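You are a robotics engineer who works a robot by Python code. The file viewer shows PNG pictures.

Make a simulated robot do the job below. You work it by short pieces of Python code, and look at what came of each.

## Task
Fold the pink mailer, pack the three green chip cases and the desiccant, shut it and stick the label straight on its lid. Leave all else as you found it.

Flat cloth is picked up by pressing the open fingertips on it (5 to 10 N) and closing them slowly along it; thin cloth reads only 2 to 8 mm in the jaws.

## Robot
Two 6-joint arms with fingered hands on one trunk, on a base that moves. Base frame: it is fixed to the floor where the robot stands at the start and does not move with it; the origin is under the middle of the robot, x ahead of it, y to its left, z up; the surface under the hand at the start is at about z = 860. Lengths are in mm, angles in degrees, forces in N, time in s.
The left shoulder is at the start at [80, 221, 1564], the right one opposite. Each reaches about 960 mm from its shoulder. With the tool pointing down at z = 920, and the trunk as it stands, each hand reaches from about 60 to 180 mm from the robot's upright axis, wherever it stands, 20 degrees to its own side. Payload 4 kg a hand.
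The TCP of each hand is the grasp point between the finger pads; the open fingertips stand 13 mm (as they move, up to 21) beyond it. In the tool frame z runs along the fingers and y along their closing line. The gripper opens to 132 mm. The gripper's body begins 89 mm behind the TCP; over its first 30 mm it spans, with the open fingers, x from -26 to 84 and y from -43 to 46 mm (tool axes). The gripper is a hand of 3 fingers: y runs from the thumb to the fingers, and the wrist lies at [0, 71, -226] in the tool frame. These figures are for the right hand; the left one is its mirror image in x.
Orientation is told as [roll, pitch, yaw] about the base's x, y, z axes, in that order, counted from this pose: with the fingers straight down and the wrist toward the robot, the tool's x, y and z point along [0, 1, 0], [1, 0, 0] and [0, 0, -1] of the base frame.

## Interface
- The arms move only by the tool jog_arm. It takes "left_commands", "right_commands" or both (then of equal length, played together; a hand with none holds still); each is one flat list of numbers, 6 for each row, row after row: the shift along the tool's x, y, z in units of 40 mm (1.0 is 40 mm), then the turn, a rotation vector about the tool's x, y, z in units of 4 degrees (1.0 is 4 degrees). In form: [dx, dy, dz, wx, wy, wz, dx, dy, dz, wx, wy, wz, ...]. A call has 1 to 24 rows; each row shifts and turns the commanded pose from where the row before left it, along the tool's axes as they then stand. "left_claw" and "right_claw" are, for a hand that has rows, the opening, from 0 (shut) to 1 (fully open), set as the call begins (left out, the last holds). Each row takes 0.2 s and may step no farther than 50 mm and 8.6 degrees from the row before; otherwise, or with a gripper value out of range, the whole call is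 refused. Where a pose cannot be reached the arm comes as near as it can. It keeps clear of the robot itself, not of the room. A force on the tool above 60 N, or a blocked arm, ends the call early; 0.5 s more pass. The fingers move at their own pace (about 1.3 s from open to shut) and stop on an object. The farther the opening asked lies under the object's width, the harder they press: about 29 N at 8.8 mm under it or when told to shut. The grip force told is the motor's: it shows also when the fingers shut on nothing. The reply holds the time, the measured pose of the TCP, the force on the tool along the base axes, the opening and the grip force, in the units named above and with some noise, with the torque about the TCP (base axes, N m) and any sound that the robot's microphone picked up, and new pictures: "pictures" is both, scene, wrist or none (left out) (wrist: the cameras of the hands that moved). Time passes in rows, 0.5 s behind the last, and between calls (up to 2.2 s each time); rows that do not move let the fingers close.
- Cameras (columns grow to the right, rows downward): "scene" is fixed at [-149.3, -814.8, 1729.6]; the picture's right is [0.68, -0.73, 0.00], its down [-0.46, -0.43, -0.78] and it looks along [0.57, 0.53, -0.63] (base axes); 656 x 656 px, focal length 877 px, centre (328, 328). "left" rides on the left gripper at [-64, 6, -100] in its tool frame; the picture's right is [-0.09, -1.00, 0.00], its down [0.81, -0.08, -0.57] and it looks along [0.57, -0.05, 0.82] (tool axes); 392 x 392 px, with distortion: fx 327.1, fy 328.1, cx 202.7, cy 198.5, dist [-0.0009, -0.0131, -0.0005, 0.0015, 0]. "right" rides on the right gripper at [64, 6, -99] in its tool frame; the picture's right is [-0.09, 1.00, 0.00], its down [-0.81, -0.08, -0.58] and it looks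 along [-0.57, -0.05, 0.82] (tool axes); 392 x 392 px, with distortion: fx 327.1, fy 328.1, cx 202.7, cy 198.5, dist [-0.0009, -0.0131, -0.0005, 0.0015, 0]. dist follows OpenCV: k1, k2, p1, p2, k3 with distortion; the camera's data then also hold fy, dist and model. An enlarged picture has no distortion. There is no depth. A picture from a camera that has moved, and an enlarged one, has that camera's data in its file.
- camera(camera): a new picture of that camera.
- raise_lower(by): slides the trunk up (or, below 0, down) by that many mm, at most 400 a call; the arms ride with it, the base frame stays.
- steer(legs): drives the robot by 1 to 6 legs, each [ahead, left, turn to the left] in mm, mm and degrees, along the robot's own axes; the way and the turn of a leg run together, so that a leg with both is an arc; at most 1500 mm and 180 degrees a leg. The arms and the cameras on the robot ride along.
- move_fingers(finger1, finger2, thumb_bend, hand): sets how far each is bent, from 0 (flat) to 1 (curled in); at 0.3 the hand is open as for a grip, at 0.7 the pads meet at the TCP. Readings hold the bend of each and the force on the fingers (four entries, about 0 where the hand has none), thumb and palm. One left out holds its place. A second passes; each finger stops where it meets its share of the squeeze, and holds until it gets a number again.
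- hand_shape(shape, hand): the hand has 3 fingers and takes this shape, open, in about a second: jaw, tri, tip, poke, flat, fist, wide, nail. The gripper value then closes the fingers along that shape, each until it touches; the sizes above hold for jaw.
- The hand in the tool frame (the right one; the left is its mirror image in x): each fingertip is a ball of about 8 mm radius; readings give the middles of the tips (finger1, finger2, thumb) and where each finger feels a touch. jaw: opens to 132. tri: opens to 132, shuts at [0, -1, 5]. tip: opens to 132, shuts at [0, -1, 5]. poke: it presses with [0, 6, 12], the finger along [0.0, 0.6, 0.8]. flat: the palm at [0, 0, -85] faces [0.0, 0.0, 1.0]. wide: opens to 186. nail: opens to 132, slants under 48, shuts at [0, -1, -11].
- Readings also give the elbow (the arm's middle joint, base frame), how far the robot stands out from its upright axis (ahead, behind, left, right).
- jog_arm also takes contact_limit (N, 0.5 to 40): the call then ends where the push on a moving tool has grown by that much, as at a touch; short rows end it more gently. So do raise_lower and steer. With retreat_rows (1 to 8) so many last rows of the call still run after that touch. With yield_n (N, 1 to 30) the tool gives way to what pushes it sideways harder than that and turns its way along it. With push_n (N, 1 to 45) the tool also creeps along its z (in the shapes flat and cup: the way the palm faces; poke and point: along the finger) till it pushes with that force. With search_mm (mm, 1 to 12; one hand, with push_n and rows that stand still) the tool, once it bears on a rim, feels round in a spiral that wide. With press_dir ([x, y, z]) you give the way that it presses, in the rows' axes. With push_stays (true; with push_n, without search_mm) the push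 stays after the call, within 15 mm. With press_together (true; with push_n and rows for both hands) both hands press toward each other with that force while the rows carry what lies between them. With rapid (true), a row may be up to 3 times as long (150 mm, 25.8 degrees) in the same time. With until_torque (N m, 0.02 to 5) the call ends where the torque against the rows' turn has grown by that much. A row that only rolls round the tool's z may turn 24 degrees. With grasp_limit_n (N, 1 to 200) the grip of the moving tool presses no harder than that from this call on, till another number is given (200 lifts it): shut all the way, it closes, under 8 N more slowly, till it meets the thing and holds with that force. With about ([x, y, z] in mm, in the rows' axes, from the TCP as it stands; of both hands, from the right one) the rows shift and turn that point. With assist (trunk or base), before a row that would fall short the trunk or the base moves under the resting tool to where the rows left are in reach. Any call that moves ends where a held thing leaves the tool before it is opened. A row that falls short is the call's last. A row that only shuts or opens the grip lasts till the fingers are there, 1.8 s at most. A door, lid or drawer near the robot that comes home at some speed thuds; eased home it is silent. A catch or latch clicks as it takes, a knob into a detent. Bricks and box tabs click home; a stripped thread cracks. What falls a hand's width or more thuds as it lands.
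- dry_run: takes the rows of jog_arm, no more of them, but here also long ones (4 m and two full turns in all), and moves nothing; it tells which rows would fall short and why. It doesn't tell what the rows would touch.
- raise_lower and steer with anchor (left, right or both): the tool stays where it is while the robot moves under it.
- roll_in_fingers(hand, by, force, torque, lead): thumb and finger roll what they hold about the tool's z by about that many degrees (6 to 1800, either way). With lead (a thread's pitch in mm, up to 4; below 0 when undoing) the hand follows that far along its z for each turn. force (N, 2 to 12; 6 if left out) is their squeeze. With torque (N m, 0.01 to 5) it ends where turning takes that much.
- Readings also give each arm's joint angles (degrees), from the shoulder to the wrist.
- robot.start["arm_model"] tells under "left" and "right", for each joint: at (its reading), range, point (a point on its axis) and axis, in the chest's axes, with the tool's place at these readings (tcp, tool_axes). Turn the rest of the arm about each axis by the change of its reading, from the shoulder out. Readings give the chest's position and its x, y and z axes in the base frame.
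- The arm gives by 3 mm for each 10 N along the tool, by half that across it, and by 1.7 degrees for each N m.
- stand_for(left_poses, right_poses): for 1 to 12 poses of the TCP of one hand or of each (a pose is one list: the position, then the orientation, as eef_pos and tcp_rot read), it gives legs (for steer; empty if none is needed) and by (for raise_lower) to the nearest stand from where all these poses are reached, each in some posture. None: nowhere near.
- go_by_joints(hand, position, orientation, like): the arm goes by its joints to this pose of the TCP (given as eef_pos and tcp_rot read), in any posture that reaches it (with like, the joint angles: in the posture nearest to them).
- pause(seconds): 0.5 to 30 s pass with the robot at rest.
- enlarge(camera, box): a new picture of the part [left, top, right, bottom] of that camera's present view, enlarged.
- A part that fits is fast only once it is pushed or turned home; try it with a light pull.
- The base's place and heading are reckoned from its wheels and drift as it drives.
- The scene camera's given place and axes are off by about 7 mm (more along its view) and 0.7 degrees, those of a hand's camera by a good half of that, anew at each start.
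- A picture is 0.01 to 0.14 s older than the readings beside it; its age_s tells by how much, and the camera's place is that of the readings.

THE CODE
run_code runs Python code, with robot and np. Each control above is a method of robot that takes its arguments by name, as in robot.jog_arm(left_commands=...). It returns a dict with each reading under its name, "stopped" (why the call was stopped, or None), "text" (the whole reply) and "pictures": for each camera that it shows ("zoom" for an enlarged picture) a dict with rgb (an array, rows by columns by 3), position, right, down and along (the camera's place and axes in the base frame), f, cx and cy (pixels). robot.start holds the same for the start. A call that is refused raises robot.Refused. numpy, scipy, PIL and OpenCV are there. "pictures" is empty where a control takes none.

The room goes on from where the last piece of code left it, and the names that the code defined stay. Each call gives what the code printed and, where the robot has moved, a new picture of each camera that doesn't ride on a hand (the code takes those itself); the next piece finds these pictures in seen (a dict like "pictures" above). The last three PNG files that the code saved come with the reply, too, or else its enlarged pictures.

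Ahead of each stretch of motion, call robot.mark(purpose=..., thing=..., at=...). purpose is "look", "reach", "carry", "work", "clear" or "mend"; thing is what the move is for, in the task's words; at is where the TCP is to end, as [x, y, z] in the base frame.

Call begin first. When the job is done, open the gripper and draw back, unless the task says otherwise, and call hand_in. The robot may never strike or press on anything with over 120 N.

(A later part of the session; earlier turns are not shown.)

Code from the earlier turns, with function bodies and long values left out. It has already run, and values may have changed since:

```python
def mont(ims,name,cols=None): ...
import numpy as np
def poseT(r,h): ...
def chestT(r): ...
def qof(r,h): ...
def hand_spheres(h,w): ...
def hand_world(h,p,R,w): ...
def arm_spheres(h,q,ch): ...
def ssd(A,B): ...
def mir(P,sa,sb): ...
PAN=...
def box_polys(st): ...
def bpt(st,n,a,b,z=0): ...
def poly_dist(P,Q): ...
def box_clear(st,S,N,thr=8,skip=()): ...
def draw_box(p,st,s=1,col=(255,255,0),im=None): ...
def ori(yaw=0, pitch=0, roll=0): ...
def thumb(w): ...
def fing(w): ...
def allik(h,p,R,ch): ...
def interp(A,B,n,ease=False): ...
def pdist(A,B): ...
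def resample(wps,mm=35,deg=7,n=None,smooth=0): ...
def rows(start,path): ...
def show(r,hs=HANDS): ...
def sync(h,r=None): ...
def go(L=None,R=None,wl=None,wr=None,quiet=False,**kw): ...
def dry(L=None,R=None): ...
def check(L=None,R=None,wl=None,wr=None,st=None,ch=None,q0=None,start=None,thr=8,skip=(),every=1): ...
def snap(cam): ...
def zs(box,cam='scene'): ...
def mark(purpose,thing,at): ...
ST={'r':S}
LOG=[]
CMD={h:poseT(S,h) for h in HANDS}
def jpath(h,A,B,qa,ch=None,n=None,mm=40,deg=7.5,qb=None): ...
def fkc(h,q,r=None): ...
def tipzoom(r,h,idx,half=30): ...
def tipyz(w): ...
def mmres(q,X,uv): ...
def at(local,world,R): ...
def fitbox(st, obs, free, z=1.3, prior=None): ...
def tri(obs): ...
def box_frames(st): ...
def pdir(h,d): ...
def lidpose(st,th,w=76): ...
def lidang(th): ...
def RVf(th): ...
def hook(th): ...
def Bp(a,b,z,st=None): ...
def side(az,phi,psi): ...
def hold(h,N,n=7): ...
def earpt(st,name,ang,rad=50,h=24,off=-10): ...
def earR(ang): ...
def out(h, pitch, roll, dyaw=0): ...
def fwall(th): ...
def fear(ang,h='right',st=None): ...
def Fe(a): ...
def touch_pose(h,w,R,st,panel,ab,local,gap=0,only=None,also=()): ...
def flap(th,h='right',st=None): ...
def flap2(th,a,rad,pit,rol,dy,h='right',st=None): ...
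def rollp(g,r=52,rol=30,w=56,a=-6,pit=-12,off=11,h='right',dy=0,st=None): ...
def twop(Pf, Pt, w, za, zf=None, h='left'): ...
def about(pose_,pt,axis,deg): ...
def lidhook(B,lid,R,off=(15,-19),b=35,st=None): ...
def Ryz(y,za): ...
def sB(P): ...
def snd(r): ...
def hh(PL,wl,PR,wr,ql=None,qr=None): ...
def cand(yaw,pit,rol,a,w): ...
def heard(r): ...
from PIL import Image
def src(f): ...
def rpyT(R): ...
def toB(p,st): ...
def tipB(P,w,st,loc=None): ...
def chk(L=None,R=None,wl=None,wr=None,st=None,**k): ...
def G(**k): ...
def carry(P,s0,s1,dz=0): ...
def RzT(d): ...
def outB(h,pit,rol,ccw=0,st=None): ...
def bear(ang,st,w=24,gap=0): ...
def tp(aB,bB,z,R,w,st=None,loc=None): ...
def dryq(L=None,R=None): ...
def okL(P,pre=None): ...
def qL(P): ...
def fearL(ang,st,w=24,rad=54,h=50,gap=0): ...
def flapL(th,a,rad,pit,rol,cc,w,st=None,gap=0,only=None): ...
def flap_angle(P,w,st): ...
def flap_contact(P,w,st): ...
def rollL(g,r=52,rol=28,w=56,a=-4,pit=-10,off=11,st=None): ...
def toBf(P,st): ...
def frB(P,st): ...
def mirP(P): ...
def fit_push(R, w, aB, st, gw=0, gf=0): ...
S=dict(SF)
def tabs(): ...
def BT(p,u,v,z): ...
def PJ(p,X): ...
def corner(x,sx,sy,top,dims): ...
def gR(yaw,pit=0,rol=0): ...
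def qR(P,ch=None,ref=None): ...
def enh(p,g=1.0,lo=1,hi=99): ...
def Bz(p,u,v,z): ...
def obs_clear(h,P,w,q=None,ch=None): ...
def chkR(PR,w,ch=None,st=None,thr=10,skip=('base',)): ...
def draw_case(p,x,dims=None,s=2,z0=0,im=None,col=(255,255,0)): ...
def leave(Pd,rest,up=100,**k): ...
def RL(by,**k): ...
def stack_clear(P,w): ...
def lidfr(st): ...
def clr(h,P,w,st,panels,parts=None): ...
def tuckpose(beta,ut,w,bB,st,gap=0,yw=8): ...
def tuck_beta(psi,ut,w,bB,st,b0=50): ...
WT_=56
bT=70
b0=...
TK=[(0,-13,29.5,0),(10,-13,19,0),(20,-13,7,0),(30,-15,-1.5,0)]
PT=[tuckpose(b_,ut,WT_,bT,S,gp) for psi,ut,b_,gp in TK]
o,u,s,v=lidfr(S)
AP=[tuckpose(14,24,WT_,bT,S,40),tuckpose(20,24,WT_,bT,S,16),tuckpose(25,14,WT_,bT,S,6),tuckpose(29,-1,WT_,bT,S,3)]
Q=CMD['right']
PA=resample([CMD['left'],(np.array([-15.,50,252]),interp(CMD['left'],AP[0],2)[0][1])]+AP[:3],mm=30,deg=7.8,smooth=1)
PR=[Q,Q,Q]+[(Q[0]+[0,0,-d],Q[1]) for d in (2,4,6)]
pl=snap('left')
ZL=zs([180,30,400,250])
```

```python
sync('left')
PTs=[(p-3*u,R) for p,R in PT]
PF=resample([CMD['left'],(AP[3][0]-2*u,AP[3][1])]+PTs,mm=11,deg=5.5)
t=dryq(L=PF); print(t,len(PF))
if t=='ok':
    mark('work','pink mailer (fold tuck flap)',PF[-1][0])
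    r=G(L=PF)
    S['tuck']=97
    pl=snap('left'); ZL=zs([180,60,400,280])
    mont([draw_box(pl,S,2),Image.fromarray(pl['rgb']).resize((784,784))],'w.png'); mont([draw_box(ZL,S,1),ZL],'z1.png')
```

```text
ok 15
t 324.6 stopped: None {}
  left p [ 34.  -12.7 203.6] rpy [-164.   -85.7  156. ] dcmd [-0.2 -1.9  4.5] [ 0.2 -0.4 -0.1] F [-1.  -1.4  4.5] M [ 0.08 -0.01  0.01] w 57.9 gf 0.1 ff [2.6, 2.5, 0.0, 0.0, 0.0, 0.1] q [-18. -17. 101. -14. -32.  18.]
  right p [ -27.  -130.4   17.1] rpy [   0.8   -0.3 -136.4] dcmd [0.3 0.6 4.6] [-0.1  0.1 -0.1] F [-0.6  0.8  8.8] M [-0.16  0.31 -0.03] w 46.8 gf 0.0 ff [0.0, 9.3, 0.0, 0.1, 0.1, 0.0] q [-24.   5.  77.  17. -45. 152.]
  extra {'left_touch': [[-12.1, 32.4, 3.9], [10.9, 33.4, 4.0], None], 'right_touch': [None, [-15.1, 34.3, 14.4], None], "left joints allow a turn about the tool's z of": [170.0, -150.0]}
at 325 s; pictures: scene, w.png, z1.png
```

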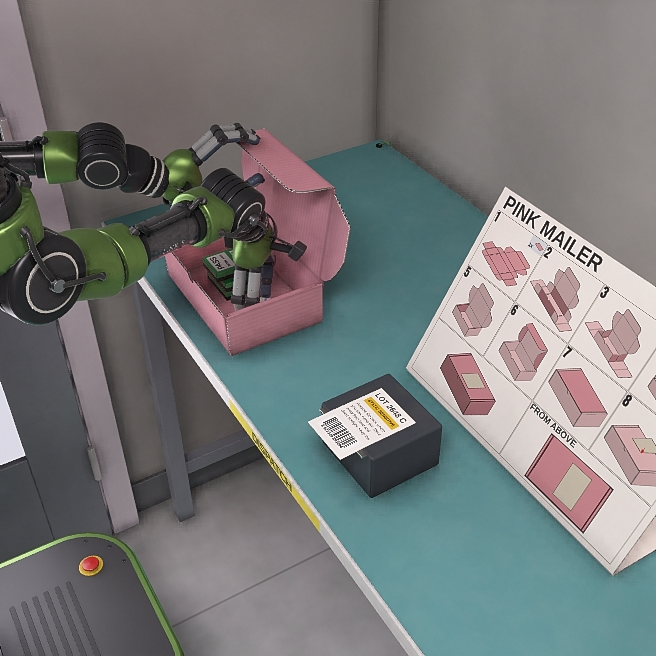

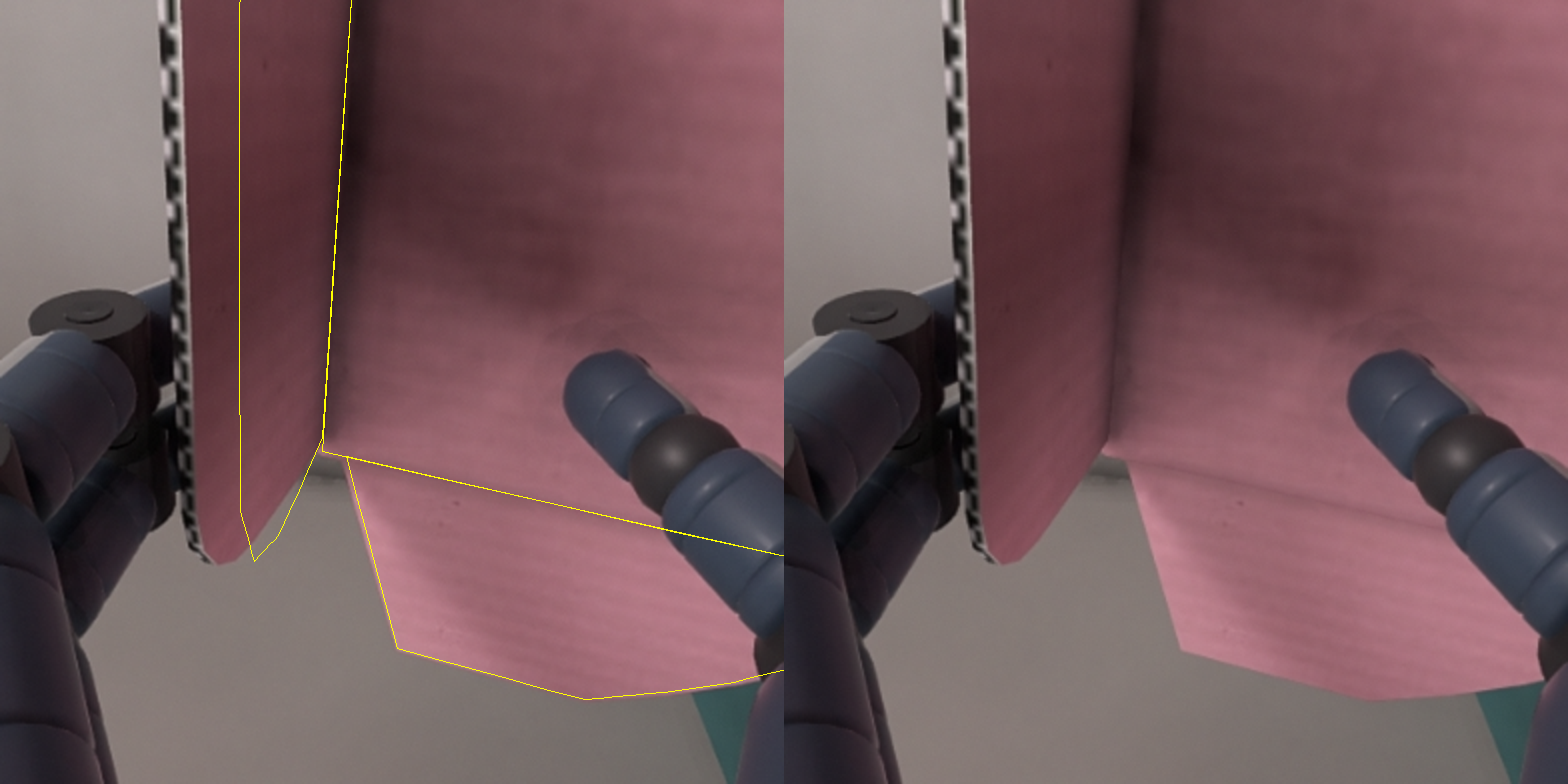

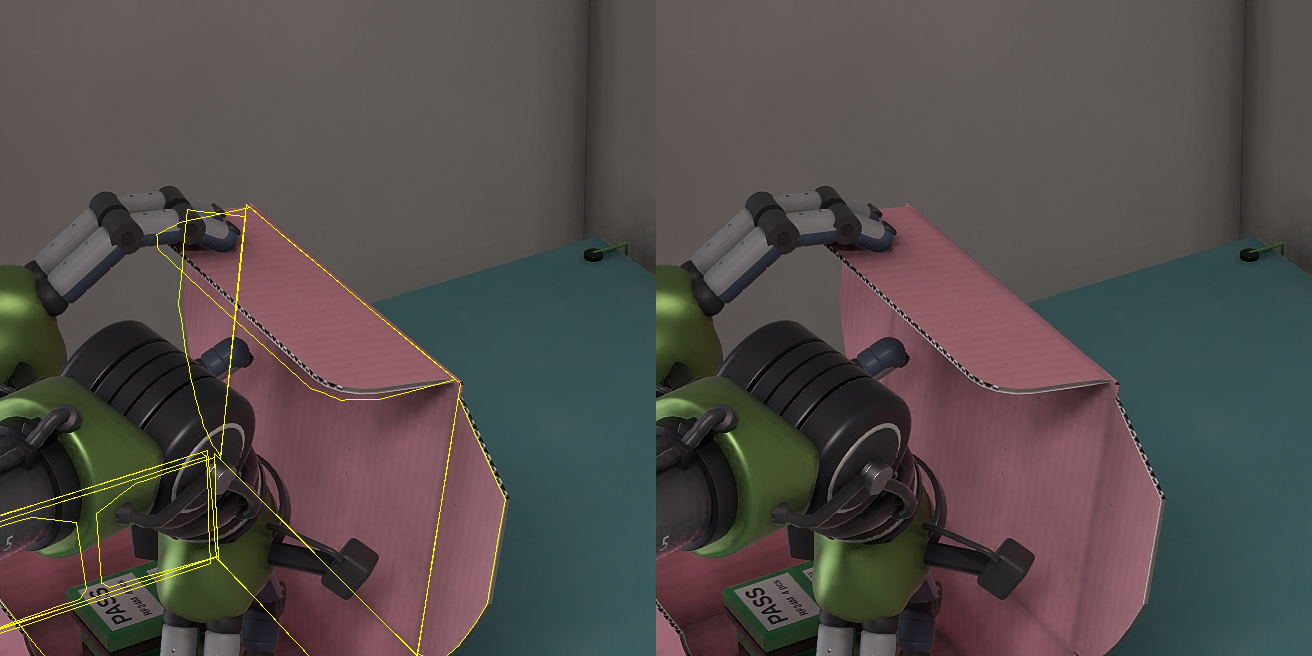

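```python
import inspect
ps=snap('scene'); pl=snap('left'); pr=snap('right')
print(type(ps), ps.keys() if hasattr(ps,'keys') else '')
from PIL import Image
Image.fromarray(ps['rgb']).save('s.png')
mont([Image.fromarray(pl['rgb']).resize((784,784)),Image.fromarray(pr['rgb']).resize((784,784))],'h.png')
print(PJ(ps,Bp(0,0,100)))
import dis
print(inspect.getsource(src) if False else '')
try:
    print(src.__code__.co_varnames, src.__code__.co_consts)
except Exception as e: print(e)
```

```text
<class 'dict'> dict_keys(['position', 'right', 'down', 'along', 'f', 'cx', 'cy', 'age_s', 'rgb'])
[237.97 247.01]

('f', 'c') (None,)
at 325 s; pictures: s.png, h.png
```

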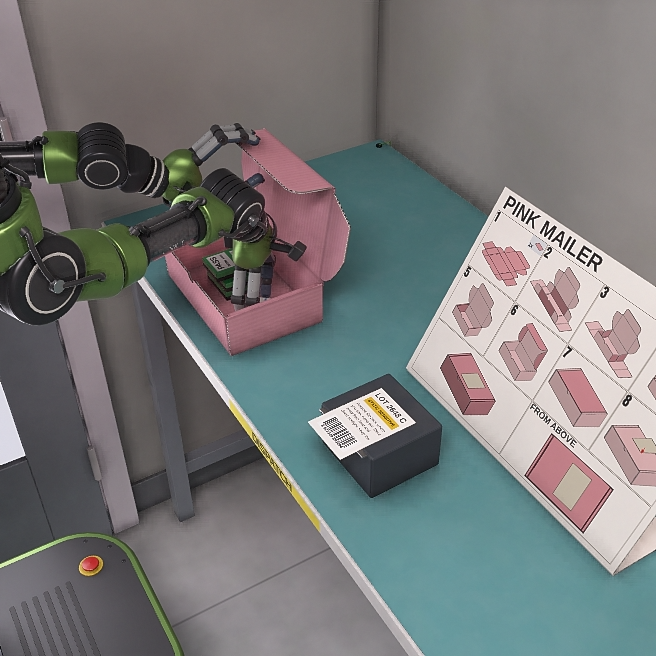

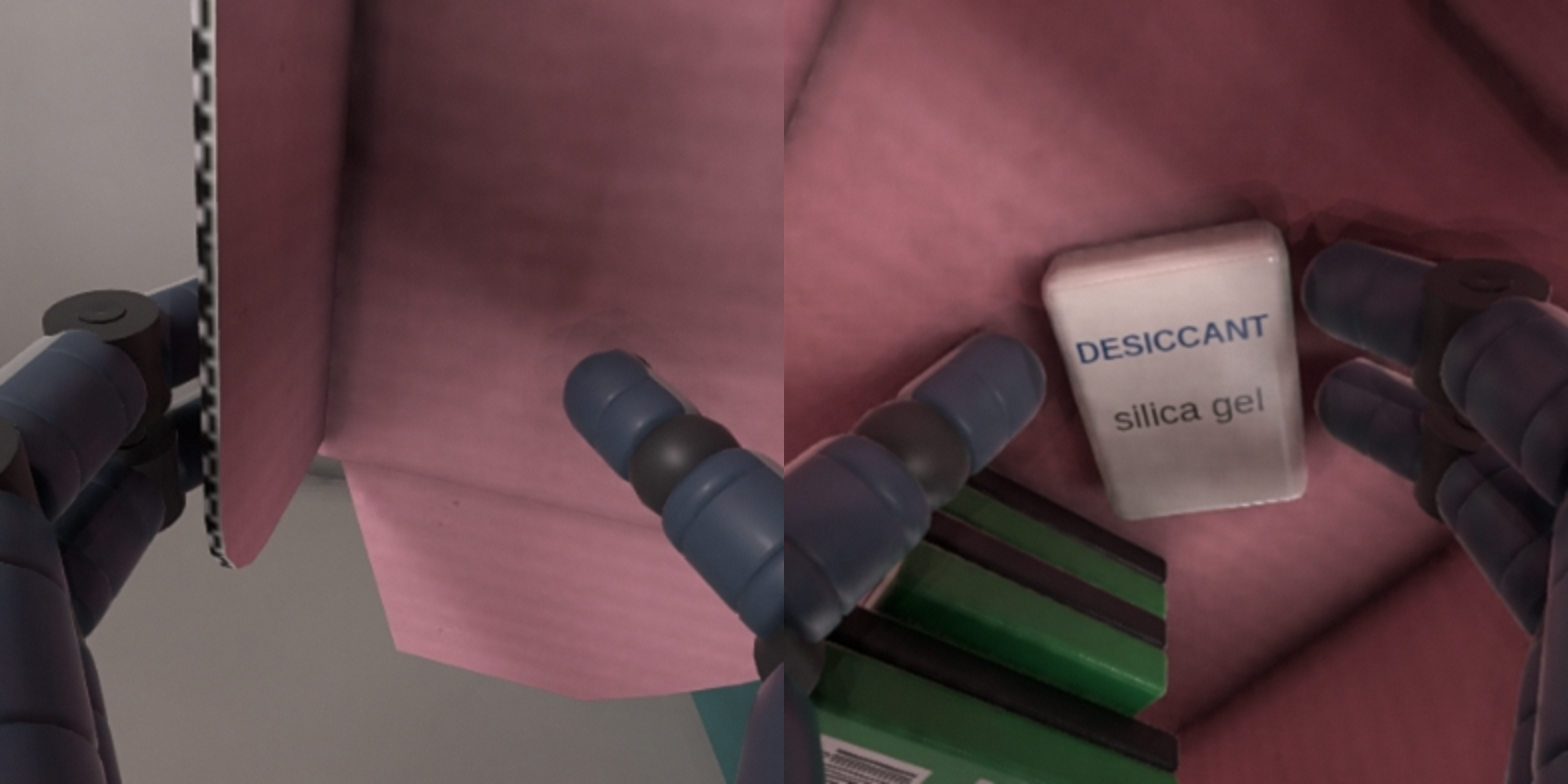

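```python
z1=zs([430,280,656,560]); Image.fromarray(z1['rgb']).save('c.png')
z2=zs([150,110,390,370]); Image.fromarray(z2['rgb']).save('b.png')
print(z1['rgb'].shape,z2['rgb'].shape)
fr=box_frames(S); print(type(fr), list(fr.keys()) if hasattr(fr,'keys') else '')
po=box_polys(S); print(type(po))
for k in ['lid','wR','wL','tuck']:
    print(k, np.round(np.array(po[k]),1) if not isinstance(po[k],tuple) else [np.round(np.array(x),1) for x in po[k]])
```

```text
(656, 656, 3) (656, 656, 3)
<class 'dict'> ['base', 'F', 'B', 'lid', 'tuck', 'eFL', 'eBL', 'oL', 'sL', 'iL', 'wL', 'eFR', 'eBR', 'oR', 'sR', 'iR', 'wR']
<class 'dict'>
lid [[  48.2 -195.5   73.9]
 [  75.9 -195.5  226.3]
 [  75.9   30.5  226.3]
 [  48.2   30.5   73.9]]
wR [[  48.5 -195.5   75.8]
 [  74.7 -195.5  219.4]
 [  62.5 -259.   199.3]
 [  52.2 -259.   142.7]
 [  50.  -248.   122.8]
 [  48.4 -238.1  106.8]
 [  47.5 -227.2   93.8]
 [  47.2 -217.3   84.7]
 [  47.5 -206.4   78.5]]
wL [[ 48.5  30.5  75.8]
 [ 74.7  30.5 219.4]
 [ 69.2  94.5 198.1]
 [ 58.9  94.5 141.5]
 [ 55.6  83.5 121.8]
 [ 53.   73.5 106. ]
 [ 50.9  62.5  93.2]
 [ 49.5  52.5  84.3]
 [ 48.7  41.5  78.3]]
tuck [[  75.9 -191.   226.3]
 [  33.5 -191.   228.8]
 [  16.5 -183.5  229.8]
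 [   9.  -166.5  230.2]
 [   9.     1.5  230.2]
 [  16.5   18.5  229.8]
 [  33.5   26.   228.8]
 [  75.9   26.   226.3]]
at 325 s; pictures: c.png, b.png
```

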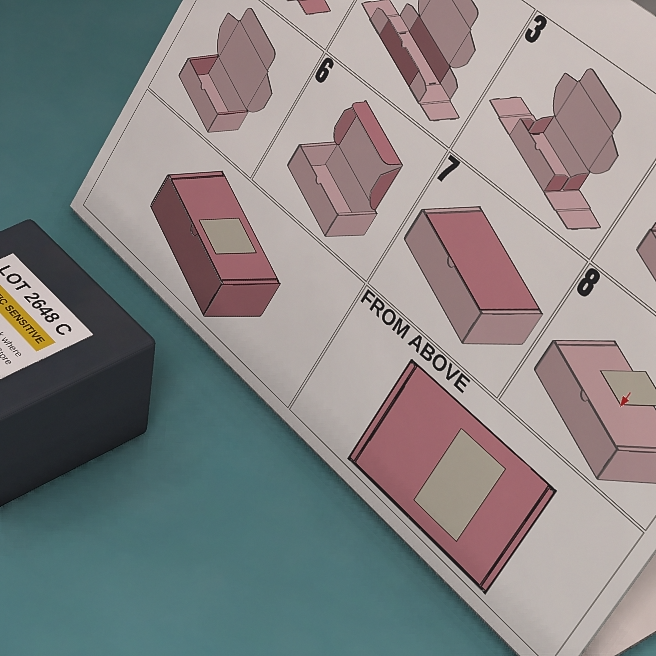

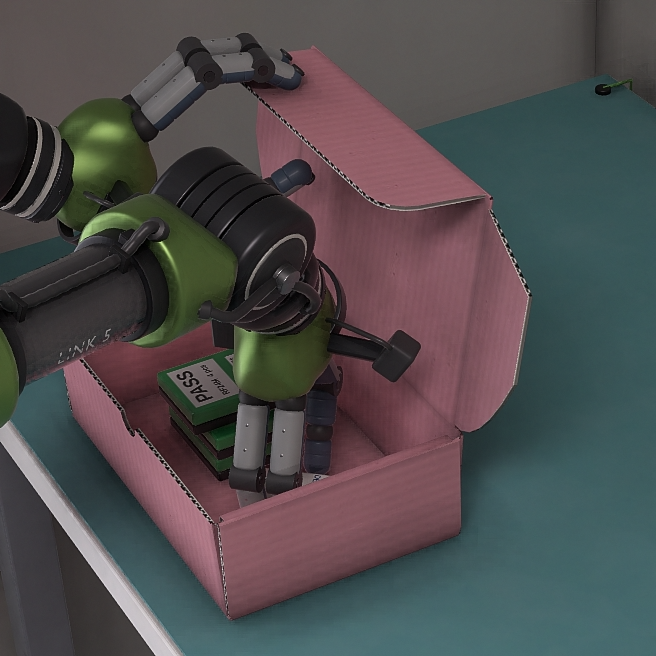

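```python
np.set_printoptions(precision=1,suppress=True,linewidth=200)
Sx,Nx=hand_world('right',np.zeros(3),np.eye(3),60)
print(Sx.shape)
for s_,n_ in zip(Sx,Nx): print(n_,s_)
np.set_printoptions(precision=2,suppress=True,linewidth=200)
print(out('left',-70,0,0)); print(out('right',-70,0,0))
print(lidfr(S))
for k in ['base','F','B','iL','oL']: print(k,np.round(np.array(po[k]),1).tolist())
print(CMD)
print(poseT(ST['r'],'left'),poseT(ST['r'],'right'))
import dis; dis.dis(clr)
```

```text
10. ]
th [  0.  -49.9 -15.5   9. ]
th [  0.  -47.1 -10.6   9. ]
th [  0.  -44.3  -5.7   9. ]
th [  0.  -41.5  -0.9   9. ]
thtip [  0.  -38.7   4.    8.3]
palm [   0.  -18. -113.   28.]
palm [   0.    0. -113.   28.]
palm [   0.   20. -113.   28.]
palm [   0.    5. -135.   28.]
palm [-16.  36. -97.  14.]
palm [ 16.  36. -97.  14.]
wrist [   0.   12. -155.   37.]
wrist [   0.   28. -175.   38.]
wrist [   0.   48. -198.   42.]
wrist [   0.   71. -226.   55.]
cam [  69.    6. -106.   20.]
cam [  45.    6. -118.   14.]
[[-0.34  0.    0.94]
 [ 0.    1.    0.  ]
 [-0.94  0.   -0.34]]
[[ 0.34  0.    0.94]
 [ 0.   -1.    0.  ]
 [ 0.94  0.   -0.34]]
(array([ 48.17, -82.5 ,  73.93]), array([0.18, 0.  , 0.98]), array([0., 1., 0.]), array([-0.98, -0.  ,  0.18]))
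base [[-115.0, -206.0, 1.4], [45.0, -206.0, 1.4], [45.0, 41.0, 1.4], [-115.0, 41.0, 1.4]]
F [[-115.0, -203.0, 1.4], [-116.9, -203.0, 74.0], [-116.9, 38.0, 74.0], [-115.0, 38.0, 1.4]]
B [[45.0, -203.0, 1.4], [48.2, -203.0, 73.9], [48.2, 38.0, 73.9], [45.0, 38.0, 1.4]]
iL [[-111.5, 35.0, 75.4], [41.5, 35.0, 75.4], [38.7, 35.0, 2.7], [-108.7, 35.0, 2.7]]
oL [[-115.5, 41.0, 1.4], [45.5, 41.0, 1.4], [45.5, 41.0, 75.2], [-115.5, 41.0, 75.2]]
{'left': (array([ 34.12, -10.72, 199.11]), array([[ 0.14, -0.06,  0.99],
       [ 0.99,  0.03, -0.14],
       [-0.02,  1.  ,  0.07]])), 'right': (array([ -27.3, -131. ,   12.5]), array([[ 0.69, -0.72,  0.01],
       [-0.72, -0.69, -0.01],
       [ 0.01,  0.  , -1.  ]]))}
(array([ 33.97, -12.65, 203.6 ]), array([[ 0.14, -0.07,  0.99],
       [ 0.99,  0.03, -0.14],
       [-0.02,  1.  ,  0.07]])) (array([ -26.96, -130.38,   17.1 ]), array([[ 0.69, -0.72,  0.01],
       [-0.72, -0.69, -0.01],
       [ 0.01,  0.01, -1.  ]]))
  --            MAKE_CELL                8 (n)

   7            RESUME                   0

   8            LOAD_GLOBAL              1 (hand_world + NULL)
                LOAD_FAST                0 (h)
                BUILD_LIST               1
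                LOAD_FAST                1 (P)
                LIST_EXTEND              1
                LOAD_FAST                2 (w)
                LIST_APPEND              1
                CALL_INTRINSIC_1         6 (INTRINSIC_LIST_TO_TUPLE)
                CALL_FUNCTION_EX         0
                UNPACK_SEQUENCE          2
                STORE_FAST_STORE_FAST  103 (A, N)
                LOAD_GLOBAL              2 (np)
                LOAD_ATTR                5 (array + NULL|self)
                LOAD_FAST                7 (N)
                CALL                     1
                STORE_FAST               7 (N)

   9            LOAD_FAST                5 (parts)
                TO_BOOL
                POP_JUMP_IF_FALSE       66 (to L5)
                LOAD_GLOBAL              2 (np)
                LOAD_ATTR                5 (array + NULL|self)
                LOAD_FAST                7 (N)
                GET_ITER
                LOAD_FAST_AND_CLEAR      8 (n)
                MAKE_CELL                8 (n)
                SWAP                     2
        L1:     BUILD_LIST               0
                SWAP                     2
                GET_ITER
        L2:     FOR_ITER                24 (to L3)
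                STORE_DEREF              8 (n)
                LOAD_GLOBAL              7 (any + NULL)
                LOAD_FAST                8 (n)
                BUILD_TUPLE              1
                LOAD_CONST               1 (<code object <genexpr> at 0x7f3038bdd790, file "code251", line 9>)
                MAKE_FUNCTION
                SET_FUNCTION_ATTRIBUTE   8 (closure)
                LOAD_FAST                5 (parts)
                GET_ITER
                CALL                     0
                CALL                     1
                LIST_APPEND              2
                JUMP_BACKWARD           26 (to L2)
        L3:     END_FOR
                POP_TOP
        L4:     SWAP                     2
                STORE_FAST               8 (n)
                CALL                     1
                STORE_FAST_LOAD_FAST   150 (m, A)
                LOAD_FAST                9 (m)
                BINARY_SUBSCR
                STORE_FAST_LOAD_FAST   103 (A, N)
                LOAD_FAST                9 (m)
                BINARY_SUBSCR
                STORE_FAST               7 (N)

  10    L5:     LOAD_GLOBAL              9 (box_clear + NULL)
                LOAD_FAST_LOAD_FAST     54 (st, A)
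                LOAD_FAST                7 (N)
                LOAD_CONST               2 (200)
                LOAD_GLOBAL             10 (PAN)
                GET_ITER
                LOAD_FAST_AND_CLEAR     10 (k)
                SWAP                     2
        L6:     BUILD_LIST               0
                SWAP                     2
                GET_ITER
        L7:     FOR_ITER                12 (to L10)
                STORE_FAST_LOAD_FAST   170 (k, k)
                LOAD_FAST                4 (panels)
                CONTAINS_OP              1
        L8:     POP_JUMP_IF_TRUE         2 (to L9)
                JUMP_BACKWARD           10 (to L7)
        L9:     LOAD_FAST               10 (k)
                LIST_APPEND              2
                JUMP_BACKWARD           14 (to L7)
       L10:     END_FOR
                POP_TOP
       L11:     SWAP                     2
                STORE_FAST              10 (k)
                LOAD_CONST               3 (('thr', 'skip'))
                CALL_KW                  5
                STORE_FAST              11 (c)

  11            LOAD_FAST               11 (c)
                TO_BOOL
                POP_JUMP_IF_FALSE       25 (to L12)
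                LOAD_GLOBAL             13 (min + NULL)
                LOAD_FAST               11 (c)
                LOAD_ATTR               15 (values + NULL|self)
                CALL                     0
                LOAD_CONST               4 (<code object <lambda> at 0x7f3038beebf0, file "code251", line 11>)
                MAKE_FUNCTION
                LOAD_CONST               5 (('key',))
                CALL_KW                  2
                RETURN_VALUE
       L12:     LOAD_CONST               6 (('', 200))
                RETURN_VALUE

  --   L13:     SWAP                     2
                POP_TOP

   9            SWAP                     2
                STORE_FAST               8 (n)
                RERAISE                  0

  --   L14:     SWAP                     2
                POP_TOP

  10            SWAP                     2
                STORE_FAST              10 (k)
                RERAISE                  0
ExceptionTable:
  L1 to L4 -> L13 [4]
  L6 to L8 -> L14 [8]
  L9 to L11 -> L14 [8]

Disassembly of <code object <genexpr> at 0x7f3038bdd790, file "code251", line 9>:
  --           COPY_FREE_VARS           1

   9           RETURN_GENERATOR
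               POP_TOP
       L1:     RESUME                   0
               LOAD_FAST                0 (.0)
               GET_ITER
       L2:     FOR_ITER                22 (to L3)
               STORE_FAST               1 (p)
               LOAD_DEREF               2 (n)
               LOAD_ATTR                1 (startswith + NULL|self)
               LOAD_FAST                1 (p)
               CALL                     1
               YIELD_VALUE              0
               RESUME                   5
               POP_TOP
               JUMP_BACKWARD           24 (to L2)
       L3:     END_FOR
               POP_TOP
               RETURN_CONST             0 (None)

  --   L4:     CALL_INTRINSIC_1         3 (INTRINSIC_STOPITERATION_ERROR)
               RERAISE                  1
ExceptionTable:
  L1 to L4 -> L4 [0] lasti

Disassembly of <code object <lambda> at 0x7f3038beebf0, file "code251", line 11>:
 11           RESUME                   0
              LOAD_FAST                0 (x)
              LOAD_CONST               1 (1)
              BINARY_SUBSCR
              RETURN_VALUE
at 325 s; pictures: none, as the robot has not moved
```

```python
np.set_printoptions(precision=1,suppress=True,linewidth=200)
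for w in (85,60,30,6):
    Sx,Nx=hand_world('right',np.zeros(3),np.eye(3),w)
    print('w',w)
    print([ (n_,tuple(np.round(s_[1:]).astype(int).tolist())) for s_,n_ in zip(Sx,Nx) if n_.startswith('f1')][::2])
    print([ (n_,tuple(np.round(s_[1:]).astype(int).tolist())) for s_,n_ in zip(Sx,Nx) if n_.startswith('th')][::2])
print(set(Nx))
```

```text
w 85
[(np.str_('f1'), (33, -90, 11)), (np.str_('f1'), (41, -78, 11)), (np.str_('f1'), (49, -67, 11)), (np.str_('f1'), (57, -55, 11)), (np.str_('f1'), (60, -43, 10)), (np.str_('f1'), (59, -30, 10)), (np.str_('f1'), (58, -16, 9)), (np.str_('f1'), (54, -6, 9)), (np.str_('f1tip'), (50, 5, 8))]
[(np.str_('th'), (-33, -90, 11)), (np.str_('th'), (-41, -79, 11)), (np.str_('th'), (-50, -67, 11)), (np.str_('th'), (-58, -56, 11)), (np.str_('th'), (-61, -44, 10)), (np.str_('th'), (-60, -30, 10)), (np.str_('th'), (-59, -17, 9)), (np.str_('th'), (-55, -7, 9)), (np.str_('thtip'), (-51, 4, 8))]
w 60
[(np.str_('f1'), (33, -90, 11)), (np.str_('f1'), (40, -78, 11)), (np.str_('f1'), (47, -66, 11)), (np.str_('f1'), (53, -53, 11)), (np.str_('f1'), (55, -41, 10)), (np.str_('f1'), (52, -28, 10)), (np.str_('f1'), (49, -15, 9)), (np.str_('f1'), (43, -5, 9)), (np.str_('f1tip'), (38, 5, 8))]
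[(np.str_('th'), (-33, -90, 11)), (np.str_('th'), (-40, -78, 11)), (np.str_('th'), (-47, -66, 11)), (np.str_('th'), (-55, -54, 11)), (np.str_('th'), (-56, -41, 10)), (np.str_('th'), (-53, -28, 10)), (np.str_('th'), (-50, -15, 9)), (np.str_('th'), (-44, -6, 9)), (np.str_('thtip'), (-39, 4, 8))]
w 30
[(np.str_('f1'), (33, -90, 11)), (np.str_('f1'), (38, -77, 11)), (np.str_('f1'), (42, -64, 11)), (np.str_('f1'), (47, -50, 11)), (np.str_('f1'), (47, -38, 10)), (np.str_('f1'), (42, -25, 10)), (np.str_('f1'), (37, -13, 9)), (np.str_('f1'), (30, -4, 9)), (np.str_('f1tip'), (23, 5, 8))]
[(np.str_('th'), (-33, -90, 11)), (np.str_('th'), (-38, -77, 11)), (np.str_('th'), (-43, -64, 11)), (np.str_('th'), (-48, -51, 11)), (np.str_('th'), (-48, -38, 10)), (np.str_('th'), (-43, -26, 10)), (np.str_('th'), (-38, -14, 9)), (np.str_('th'), (-31, -5, 9)), (np.str_('thtip'), (-24, 4, 8))]
w 6
[(np.str_('f1'), (33, -90, 11)), (np.str_('f1'), (35, -76, 11)), (np.str_('f1'), (38, -62, 11)), (np.str_('f1'), (40, -49, 11)), (np.str_('f1'), (38, -36, 10)), (np.str_('f1'), (32, -24, 10)), (np.str_('f1'), (26, -12, 9)), (np.str_('f1'), (18, -4, 9)), (np.str_('f1tip'), (11, 5, 8))]
[(np.str_('th'), (-33, -90, 11)), (np.str_('th'), (-36, -76, 11)), (np.str_('th'), (-39, -63, 11)), (np.str_('th'), (-41, -49, 11)), (np.str_('th'), (-40, -36, 10)), (np.str_('th'), (-33, -24, 10)), (np.str_('th'), (-27, -13, 9)), (np.str_('th'), (-19, -4, 9)), (np.str_('thtip'), (-12, 4, 8))]
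{np.str_('cam'), np.str_('wrist'), np.str_('f1tip'), np.str_('palm'), np.str_('f2tip'), np.str_('th'), np.str_('f1'), np.str_('thtip'), np.str_('f2')}
at 325 s; pictures: none, as the robot has not moved
```

```python
print(type(LOG),len(LOG)); print(type(LOG[-1]))
e=LOG[-1]
print(e.keys() if hasattr(e,'keys') else [type(x) for x in e])
```

```text
<class 'list'> 132
<class 'dict'>
dict_keys(['stopped', 'text', 'time', 'left_eef_pos', 'left_tcp_rot', 'left_force', 'left_torque', 'left_grip_width', 'left_finger_force', 'left_shape', 'left_bend', 'left_finger forces', 'left_fingertips', 'left_touch', 'left_joint angles', 'left_elbow', 'right_eef_pos', 'right_tcp_rot', 'right_force', 'right_torque', 'right_grip_width', 'right_finger_force', 'right_shape', 'right_bend', 'right_finger forces', 'right_fingertips', 'right_touch', 'right_joint angles', 'right_elbow', "left joints allow a turn about the tool's z of", 'trunk travel left (down, up)', 'robot x, y, heading', 'stands out', 'chest position', 'chest axes', 'pictures'])
at 325 s; pictures: none, as the robot has not moved
```

```python
for h in ('left','right'):
    pw=None
    for i,e in enumerate(LOG):
        w=e[h+'_grip_width']
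        ff=e[h+'_finger forces']
        if pw is not None and abs(w-pw)>4 and (w<pw) and max(ff)>0.6:
            t=np.array(e[h+'_fingertips'])
            print(h,i,'t',e['time'],'w',pw,'->',w,'bend',e[h+'_bend'],'ff',ff,'mot',e[h+'_finger_force'],'y',t[:,1],'z',t[:,2],'F',e[h+'_force'])
        pw=w
```

```text
left 45 t 128.9 w 126.4 -> 99.4 bend [0.32, 0.51, 0.32] ff [0.1, 14.1, 0.0, 0.0, 0.0, 0.1] mot 0.2 y [ 70.1  37.3 -70.8] z [5.1 9.9 3.7] F [-3.2, -5.9, 13.7]
left 49 t 136.9 w 124.1 -> 114.2 bend [0.32, 0.33, 0.41] ff [0.1, 9.0, 0.0, 0.1, 0.6, 0.1] mot 4.7 y [ 70.1  69.5 -57.3] z [5.1 5.8 3.9] F [-4.5, -1.5, 7.9]
left 50 t 138.1 w 114.2 -> 109.7 bend [0.32, 0.33, 0.48] ff [0.0, 10.5, 0.1, 0.0, 1.3, 0.0] mot 6.1 y [ 70.1  69.5 -54.4] z [5.1 5.8 2. ] F [-3.6, -3.4, 11.8]
left 66 t 172.4 w 123.7 -> 11.1 bend [0.65, 0.71, 0.67] ff [0.0, 11.2, 0.0, 0.0, 0.0, 0.0] mot 5.7 y [ 14.8   7.  -14.9] z [6.5 3.1 4.4] F [2.2, 4.6, 12.5]
left 73 t 186.2 w 49.6 -> 43.4 bend [0.63, 0.62, 0.53] ff [0.0, 0.0, 0.0, 0.1, 31.4, 0.1] mot 0.0 y [ 20.8  21.6 -30.7] z [2.8 2.8 1.7] F [-3.7, -10.2, 25.6]
left 98 t 245.6 w 58.2 -> 31.8 bend [0.64, 0.64, 0.6] ff [1.3, 1.3, 0.1, 0.0, 5.0, 0.0] mot 9.3 y [ 19.5  18.6 -23.1] z [4.6 4.  3. ] F [-0.5, -2.5, 0.7]
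left 99 t 247.4 w 31.8 -> 20.4 bend [0.69, 0.7, 0.65] ff [5.7, 5.9, 0.0, 0.0, 13.5, 0.0] mot 26.9 y [ 10.9  11.1 -11.1] z [ 2.   2.3 -1. ] F [1.6, -1.2, 0.0]
left 100 t 250.8 w 20.4 -> 15.8 bend [0.7, 0.7, 0.65] ff [10.6, 11.3, 0.1, 0.0, 21.7, 0.0] mot 29.0 y [  8.7   8.7 -10.9] z [ 2.4  3.2 -0.4] F [0.0, 0.1, -1.3]
right 7 t 23.1 w 60.2 -> 55.9 bend [0.52, 0.52, 0.54] ff [0.0, 0.1, 0.1, 0.1, 14.0, 0.0] mot 0.1 y [ 37.6  38.  -34.9] z [4.6 4.7 4.1] F [7.4, -0.7, 13.9]
right 21 t 61.1 w 76.5 -> 72.2 bend [0.48, 0.48, 0.48] ff [9.5, 5.8, 0.0, 0.0, 2.2, 0.0] mot 0.0 y [ 44.1  44.2 -47.1] z [5.7 5.  3.7] F [1.0, -2.1, 17.1]
right 58 t 156.9 w 55.2 -> 35.4 bend [0.67, 0.67, 0.5] ff [0.0, 0.1, 0.0, 0.0, 1.8, 0.1] mot 0.0 y [ 12.9  12.3 -39.9] z [4.7 5.2 3.2] F [1.0, 1.5, 1.6]
right 59 t 158.4 w 35.4 -> 14.4 bend [0.73, 0.73, 0.59] ff [12.0, 10.6, 0.1, 0.0, 13.1, 0.0] mot 23.8 y [  1.5   1.2 -22.8] z [3.9 4.1 2.5] F [1.4, -9.9, -0.1]
right 88 t 217.5 w 33.1 -> 6.8 bend [0.69, 0.69, 0.68] ff [12.9, 14.0, 0.1, 0.1, 27.3, 0.0] mot 29.1 y [10.1  9.9 -9.9] z [4.  4.8 2.9] F [1.0, 0.8, -0.7]
right 109 t 269.2 w 94.5 -> 70.9 bend [0.48, 0.48, 0.49] ff [6.0, 7.9, 0.0, 0.0, 10.9, 0.1] mot 11.9 y [ 44.7  43.8 -44.4] z [5.2 5.2 3.8] F [-0.5, -1.8, 2.3]
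right 114 t 280.8 w 90.8 -> 70.8 bend [0.47, 0.47, 0.49] ff [6.4, 5.9, 0.1, 0.1, 12.5, 0.0] mot 12.4 y [ 44.8  45.5 -43.2] z [5.2 3.9 3.8] F [-0.6, -0.9, 0.4]
right 120 t 295.8 w 81.8 -> 53.0 bend [0.53, 0.53, 0.55] ff [1.2, 1.1, 0.0, 0.0, 2.1, 0.1] mot 9.3 y [ 36.5  35.8 -35.8] z [5.  6.  4.6] F [0.3, 0.4, 0.8]
right 127 t 312.4 w 74.5 -> 36.1 bend [0.59, 0.58, 0.6] ff [3.7, 4.1, 0.1, 0.1, 7.0, 0.0] mot 5.5 y [ 26.3  28.  -25.9] z [5.  4.7 4. ] F [0.5, -0.5, 0.3]
at 325 s; pictures: none, as the robot has not moved
```

```python
def lidst(phi,st=None,**k):
    st=dict(st or S); st['lid']=phi+(90-st['B']); st.update(k); return st
def phi_of(st):
    o,u,s,v=lidfr(st); return np.degrees(np.arctan2(-(u@np.array([np.cos(np.radians(st['yaw'])),np.sin(np.radians(st['yaw'])),0])),u[2]))
print(phi_of(S),phi_of(lidst(50)))
def wingR(h,beta,eps,st):
    o,u,s,v=lidfr(st); sg=1 if h=='left' else -1
    b=np.radians(beta); e=np.radians(eps)
    y=sg*s*np.cos(b)-v*np.sin(b); back=v*np.cos(b)+sg*s*np.sin(b)
    z=-(back*np.cos(e)+u*np.sin(e)); return np.column_stack([np.cross(y,z),y,z])
def lidpt(h,r,x,vv,st):
    o,u,s,v=lidfr(st); sg=1 if h=='left' else -1
    return o+u*r+sg*s*(113+x)+v*vv
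def tolid(h,p,st):
    o,u,s,v=lidfr(st); sg=1 if h=='left' else -1; d=np.array(p)-o
    return np.array([d@u,sg*(d@s)-113,d@v])
def wingpose(h,xf,vf,beta,eps,r,w,st,loc=None):
    R_=wingR(h,beta,eps,st); loc=np.array([0,8+w/2,5]) if loc is None else np.array(loc)
    return (lidpt(h,r,xf,vf,st)-R_@loc,R_)
ch_=chestT(ST['r'])
S1=dict(S,tuck=48)
for h in ('left','right'):
    print(h)
    for nm,P,w in [('start',wingpose(h,64,-14.5,18,10,98,60,S1),60),('mid',wingpose(h,37,43,-8,10,98,60,S1),60),
               ('p50',wingpose(h,-3,33,0,40,100,3,lidst(50,S1),loc=(0,0,5)),3),('p50b',wingpose(h,-3,33,0,48,100,3,lidst(50,S1),loc=(0,0,5)),3),('p45',wingpose(h,-3,33,0,40,100,3,lidst(45,S1),loc=(0,0,5)),3)]:
        q=qL(P) if h=='left' else qR(P)
        print(nm,P[0],q,'wrist',P[0]+P[1]@np.array([0,71,-226]))
```

```text
-10.317351207284718 50.0
left
start [ 64.   59.9 171.5] [ 16.2  -3.8  86.8  78.3 -74.8  11.8] wrist [-115.7  196.2  244.1]
mid [ 24.   29.2 178.8] [ -6.9 -17.9 102.   65.6 -28.   31.5] wrist [-195.6   68.5  258.7]
p50 [-54.6  27.5 112.1] [ -0.5 -14.8  63.4 -46.4  60.8 116.9] wrist [-277.1   98.5   72.8]
p50b [-54.6  27.5 112.8] [ -0.5 -19.3  74.1 126.4 -51.8 -50. ] wrist [-280.5   98.5  104.9]
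p45 [-50.9  27.5 120.9] [ -0.5 -18.3  72.6 -51.5  53.9 126.5] wrist [-276.    98.5  101.2]
right
start [  64.  -224.9  171.5] [  3.1  -5.4  88.5  78.9 -62.6  14.5] wrist [-115.7 -361.2  244.1]
mid [  24.  -194.2  178.8] [-23.  -14.7  99.5  42.6 -15.5  57.7] wrist [-195.6 -233.5  258.7]
p50 [ -54.6 -192.5  112.1] [-24.3 -12.3  61.6 -21.3  50.6  99.7] wrist [-277.1 -263.5   72.8]
p50b [ -54.6 -192.5  112.8] [-24.7 -16.9  72.5 -25.5  38.7 109.6] wrist [-280.5 -263.5  104.9]
p45 [ -50.9 -192.5  120.9] [-24.1 -15.9  70.9 -24.9  41.5 107.1] wrist [-276.  -263.5  101.2]
at 325 s; pictures: none, as the robot has not moved
```

```python
r=ST['r']; PL0=poseT(r,'left'); PR0=poseT(r,'right')
f0=PL0[0]+PL0[1]@np.array([0,39,5.]); print('f0',f0)
def rotb(R_,deg): return about((np.zeros(3),R_),np.zeros(3),np.array([0,1.,0]),deg)[1]
print(rotb(PL0[1],20))
HL=wingpose('left',84,28,8,10,98,60,S1); HR=wingpose('right',84,32,8,10,98,60,S1)
def fpz(a,b,z,R_): return (np.array([a,b,z])-R_@np.array([0,38,5.]),R_)
from scipy.spatial.transform import Rotation as Rot, Slerp
def rollz(R_,deg): return R_@Rot.from_rotvec([0,0,np.radians(deg)]).as_matrix()
b0=f0[1]
Lw=[CMD['left'],fpz(46,b0,253,rotb(PL0[1],12)),fpz(54,b0,268,rotb(PL0[1],24)),fpz(50,b0+3,292,rotb(PL0[1],32)),fpz(25,b0+12,303,rotb(PL0[1],32)),
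    fpz(-12,b0+45,285,rollz(rotb(PL0[1],30),-25))]
Lw+= [(HL[0]+np.array([-28,-3,35]),rollz(HL[1],25)),HL]
for P in Lw: print(P[0],P[1][:,1],P[1][:,2],qL(P))
Rw=[CMD['right'],(PR0[0]+np.array([0,0,45]),PR0[1]),(PR0[0]+np.array([-8,-4,90]),PR0[1]),(np.array([-35,-160,135.]),gR(-120,-20)),(np.array([-15,-215,165.]),gR(-100,-50)),HR]
print(gR(-90,-70),HR[1])
for P in Rw: print(P[0],P[1][:,1],P[1][:,2],qR(P))
```

```text
f0 [ 36.2 -12.2 242.9]
[[ 0.1  0.3  1. ]
 [ 1.   0.  -0.1]
 [-0.1  1.  -0.3]]
[ 34.1 -10.7 199.1] [-0.1  0.   1. ] [ 1.  -0.1  0.1] [-16.7 -16.1 100.  -12.5 -31.2  17.4]
[ 35.8 -12.6 216.1] [0.1 0.  1. ] [ 1.  -0.1 -0.1] [-16.  -14.6 109.1  -4.6 -52.6  11.2]
[ 36.3 -12.6 234. ] [0.3 0.  0.9] [ 0.9 -0.1 -0.3] [-14.6 -10.2 115.2  -0.3 -74.6   9.2]
[ 27.7  -9.6 260.8] [0.5 0.  0.9] [ 0.9 -0.1 -0.5] [-13.5  -6.5 120.4   2.  -91.4   9.1]
[  2.7  -0.6 271.8] [0.5 0.  0.9] [ 0.9 -0.1 -0.5] [-13.  -10.  125.7   2.2 -93.1   8.7]
[-33.4  16.6 257.6] [0.4 0.4 0.8] [ 0.9 -0.1 -0.4] [ -4.7 -19.1 128.3  21.1 -82.6  17.9]
[  0.3  74.6 213. ] [0.3 0.9 0.4] [ 0.9 -0.1 -0.3] [ 14.9 -17.2 111.4  56.1 -71.9  12.2]
[ 28.3  77.6 178. ] [ 0.1  1.  -0. ] [ 0.9 -0.1 -0.3] [ 15.9 -13.   97.3  76.6 -65.   15. ]
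[[ 0.3  0.   0.9]
 [ 0.  -1.   0. ]
 [ 0.9  0.  -0.3]] [[ 0.3  0.1  0.9]
 [ 0.  -1.   0.1]
 [ 0.9 -0.  -0.3]]
[ -27.3 -131.    12.5] [-0.7 -0.7  0. ] [ 0. -0. -1.] [-24.1   5.7  75.1  17.5 -44.1 151.2]
[ -27.  -130.4   62.1] [-0.7 -0.7  0. ] [ 0. -0. -1.] [-24.1   4.3  85.2  15.1 -52.5 154.8]
[ -35.  -134.4  107.1] [-0.7 -0.7  0. ] [ 0. -0. -1.] [-24.1   2.6  94.7  13.9 -60.1 157. ]
[ -35. -160.  135.] [-0.5 -0.9  0. ] [ 0.3 -0.2 -0.9] [-27.   -4.3 104.7   9.2 -57.4 137.5]
[ -15. -215.  165.] [-0.2 -1.   0. ] [ 0.8 -0.1 -0.6] [-19.  -17.2 110.2  27.7 -37.3  86.2]
[  24.4 -242.6  178.8] [ 0.1 -1.  -0. ] [ 0.9  0.1 -0.3] [  0.2 -14.9  99.   76.  -50.3  19. ]
at 325 s; pictures: none, as the robot has not moved
```

```python
def segs(wps,ns):
    out_=[]
    for A,B,n in zip(wps[:-1],wps[1:],ns): out_+=interp(A,B,n)
    return out_
print(len(interp(Lw[0],Lw[1],2)))
Lp=segs(Lw,[2,2,2,1,4,5,4]); Rp=segs(Rw,[4,3,4,5,4])
print(len(Lp),len(Rp))
pv={'left':CMD['left'],'right':CMD['right']}
for i,(A,B) in enumerate(zip(Lp,Rp)):
    tk=[90,83,76,69,62,55,48][min(i,6)]
    st=dict(S,tuck=tk)
    print(i,pdist(pv['left'],A),pdist(pv['right'],B),tk,clr('left',A,60,st,PAN),clr('left',A,60,st,['lid','wL']),clr('right',B,47,st,[p for p in PAN if p!='base']),clr('right',B,47,dict(S,tuck=80),['tuck']),hh(A,60,B,47))
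    pv={'left':A,'right':B}
print(dryq(L=Lp,R=Rp))
```

```text
2
20 20
0 (np.float64(8.570079710777277), np.float64(5.809429586921825)) (np.float64(12.401260016627347), np.float64(0.03535533681560899)) 90 ('f2tip', 2.7) ('thtip', 17.9) ('f1', 12.2) ('wrist', 37.4) (np.float64(32.2), np.str_('cam'), np.str_('wrist'))
1 (np.float64(8.57007971077725), np.float64(5.809429586921813)) (np.float64(12.401260016627347), np.float64(0.035355336815607805)) 83 ('f2tip', 6.8) ('thtip', 22.5) ('f1', 13.8) ('wrist', 32.5) (np.float64(32.4), np.str_('cam'), np.str_('wrist'))
2 (np.float64(8.97196785795981), np.float64(6.000000000000016)) (np.float64(12.401260016627347), np.float64(0.03535533681561377)) 76 ('f2tip', 10.9) ('thtip', 27.9) ('f1', 16.4) ('wrist', 26.9) (np.float64(34.1), np.str_('cam'), np.str_('wrist'))
3 (np.float64(8.971967857959783), np.float64(5.999999999999997)) (np.float64(12.401260016627347), np.float64(0.03535533681560746)) 69 ('f2tip', 14.5) ('thtip', 33.3) ('f1', 19.1) ('wrist', 20.9) (np.float64(34.9), np.str_('cam'), np.str_('wrist'))
4 (np.float64(14.143337063634677), np.float64(3.9999999999999947)) (np.float64(15.293426329272616), np.float64(2.2223696300683386e-16)) 62 ('f1tip', 17.6) ('thtip', 42.6) ('f1', 23.2) ('wrist', 16.7) (np.float64(38.7), np.str_('cam'), np.str_('wrist'))
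5 (np.float64(14.143337063634704), np.float64(3.999999999999999)) (np.float64(15.293426329272615), np.float64(0.0)) 55 ('f1tip', 17.9) ('thtip', 51.9) ('f1', 28.0) ('wrist', 16.6) (np.float64(41.8), np.str_('cam'), np.str_('wrist'))
6 (np.float64(28.75760768909681), np.float64(2.07834994019362e-14)) (np.float64(15.293426329272618), np.float64(0.0)) 48 ('f2tip', 16.5) ('thtip', 78.4) ('f1tip', 34.7) ('cam', 13.9) (np.float64(51.3), np.str_('cam'), np.str_('wrist'))
7 (np.float64(10.606244998912208), np.float64(6.2008683632296755)) (np.float64(9.469328264679293), np.float64(6.301112058571573)) 48 ('f1tip', 19.7) ('f2tip', 82.3) ('f1tip', 34.8) ('cam', 5.0) (np.float64(56.0), np.str_('cam'), np.str_('wrist'))
8 (np.float64(10.606244998912189), np.float64(6.200868363229698)) (np.float64(9.46932826467931), np.float64(6.301112058571573)) 48 ('f1tip', 24.3) ('f2tip', 85.1) ('cam', 32.6) ('cam', 0.6) (np.float64(62.6), np.str_('cam'), np.str_('wrist'))
9 (np.float64(10.60624499891219), np.float64(6.200868363229689)) (np.float64(9.469328264679293), np.float64(6.301112058571575)) 48 ('f1tip', 32.0) ('f2tip', 89.1) ('cam', 31.0) ('cam', 2.5) (np.float64(68.6), np.str_('cam'), np.str_('wrist'))
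10 (np.float64(10.606244998912208), np.float64(6.2008683632296675)) (np.float64(9.469328264679293), np.float64(6.301112058571571)) 48 ('f1tip', 41.7) ('f2tip', 94.7) ('cam', 32.4) ('cam', 9.2) (np.float64(76.6), np.str_('cam'), np.str_('wrist'))
11 (np.float64(16.104839593875422), np.float64(7.296187806573956)) (np.float64(13.152946437965905), np.float64(7.185544051932546)) 48 ('f1tip', 39.4) ('f2tip', 87.5) ('cam', 37.9) ('cam', 20.3) (np.float64(97.6), np.str_('cam'), np.str_('wrist'))
12 (np.float64(16.10483959387545), np.float64(7.2961878065739585)) (np.float64(13.152946437965905), np.float64(7.18554405193254)) 48 ('f1tip', 43.2) ('f2tip', 78.4) ('cam', 45.9) ('cam', 32.0) (np.float64(116.4), np.str_('th'), np.str_('th'))
13 (np.float64(16.10483959387543), np.float64(7.296187806573956)) (np.float64(13.152946437965905), np.float64(7.185544051932545)) 48 ('f1tip', 52.2) ('f2tip', 68.9) ('cam', 55.5) ('cam', 43.6) (np.float64(130.6), np.str_('th'), np.str_('th'))
14 (np.float64(16.104839593875443), np.float64(7.296187806573956)) (np.float64(13.152946437965905), np.float64(7.185544051932532)) 48 ('f2tip', 59.5) ('f2tip', 59.5) ('thtip', 60.9) ('cam', 55.1) (np.float64(147.2), np.str_('th'), np.str_('th'))
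15 (np.float64(16.10483959387543), np.float64(7.29618780657396)) (np.float64(13.152946437965905), np.float64(7.185544051932549)) 48 ('f2tip', 52.7) ('f2tip', 52.7) ('f1tip', 56.5) ('th', 65.1) (np.float64(165.2), np.str_('th'), np.str_('th'))
16 (np.float64(11.2305387226081), np.float64(6.249999999999999)) (np.float64(12.500177474984584), np.float64(6.617734686596619)) 48 ('f1tip', 43.2) ('f1tip', 43.2) ('f1tip', 44.9) ('th', 61.8) (np.float64(172.0), np.str_('th'), np.str_('th'))
17 (np.float64(11.2305387226081), np.float64(6.249999999999996)) (np.float64(12.500177474984584), np.float64(6.6177346865966316)) 48 ('f1tip', 33.8) ('f1tip', 33.8) ('f1tip', 34.0) ('th', 59.1) (np.float64(180.2), np.str_('th'), np.str_('th'))
18 (np.float64(11.2305387226081), np.float64(6.250000000000003)) (np.float64(12.500177474984566), np.float64(6.617734686596629)) 48 ('f1tip', 27.1) ('f1tip', 27.1) ('f1tip', 24.2) ('th', 56.1) (np.float64(189.8), np.str_('th'), np.str_('th'))
19 (np.float64(11.2305387226081), np.float64(6.249999999999997)) (np.float64(12.500177474984584), np.float64(6.617734686596611)) 48 ('f1tip', 21.7) ('f1tip', 21.7) ('f1tip', 16.7) ('th', 53.7) (np.float64(200.7), np.str_('th'), np.str_('th'))
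ok
at 325 s; pictures: scene
```

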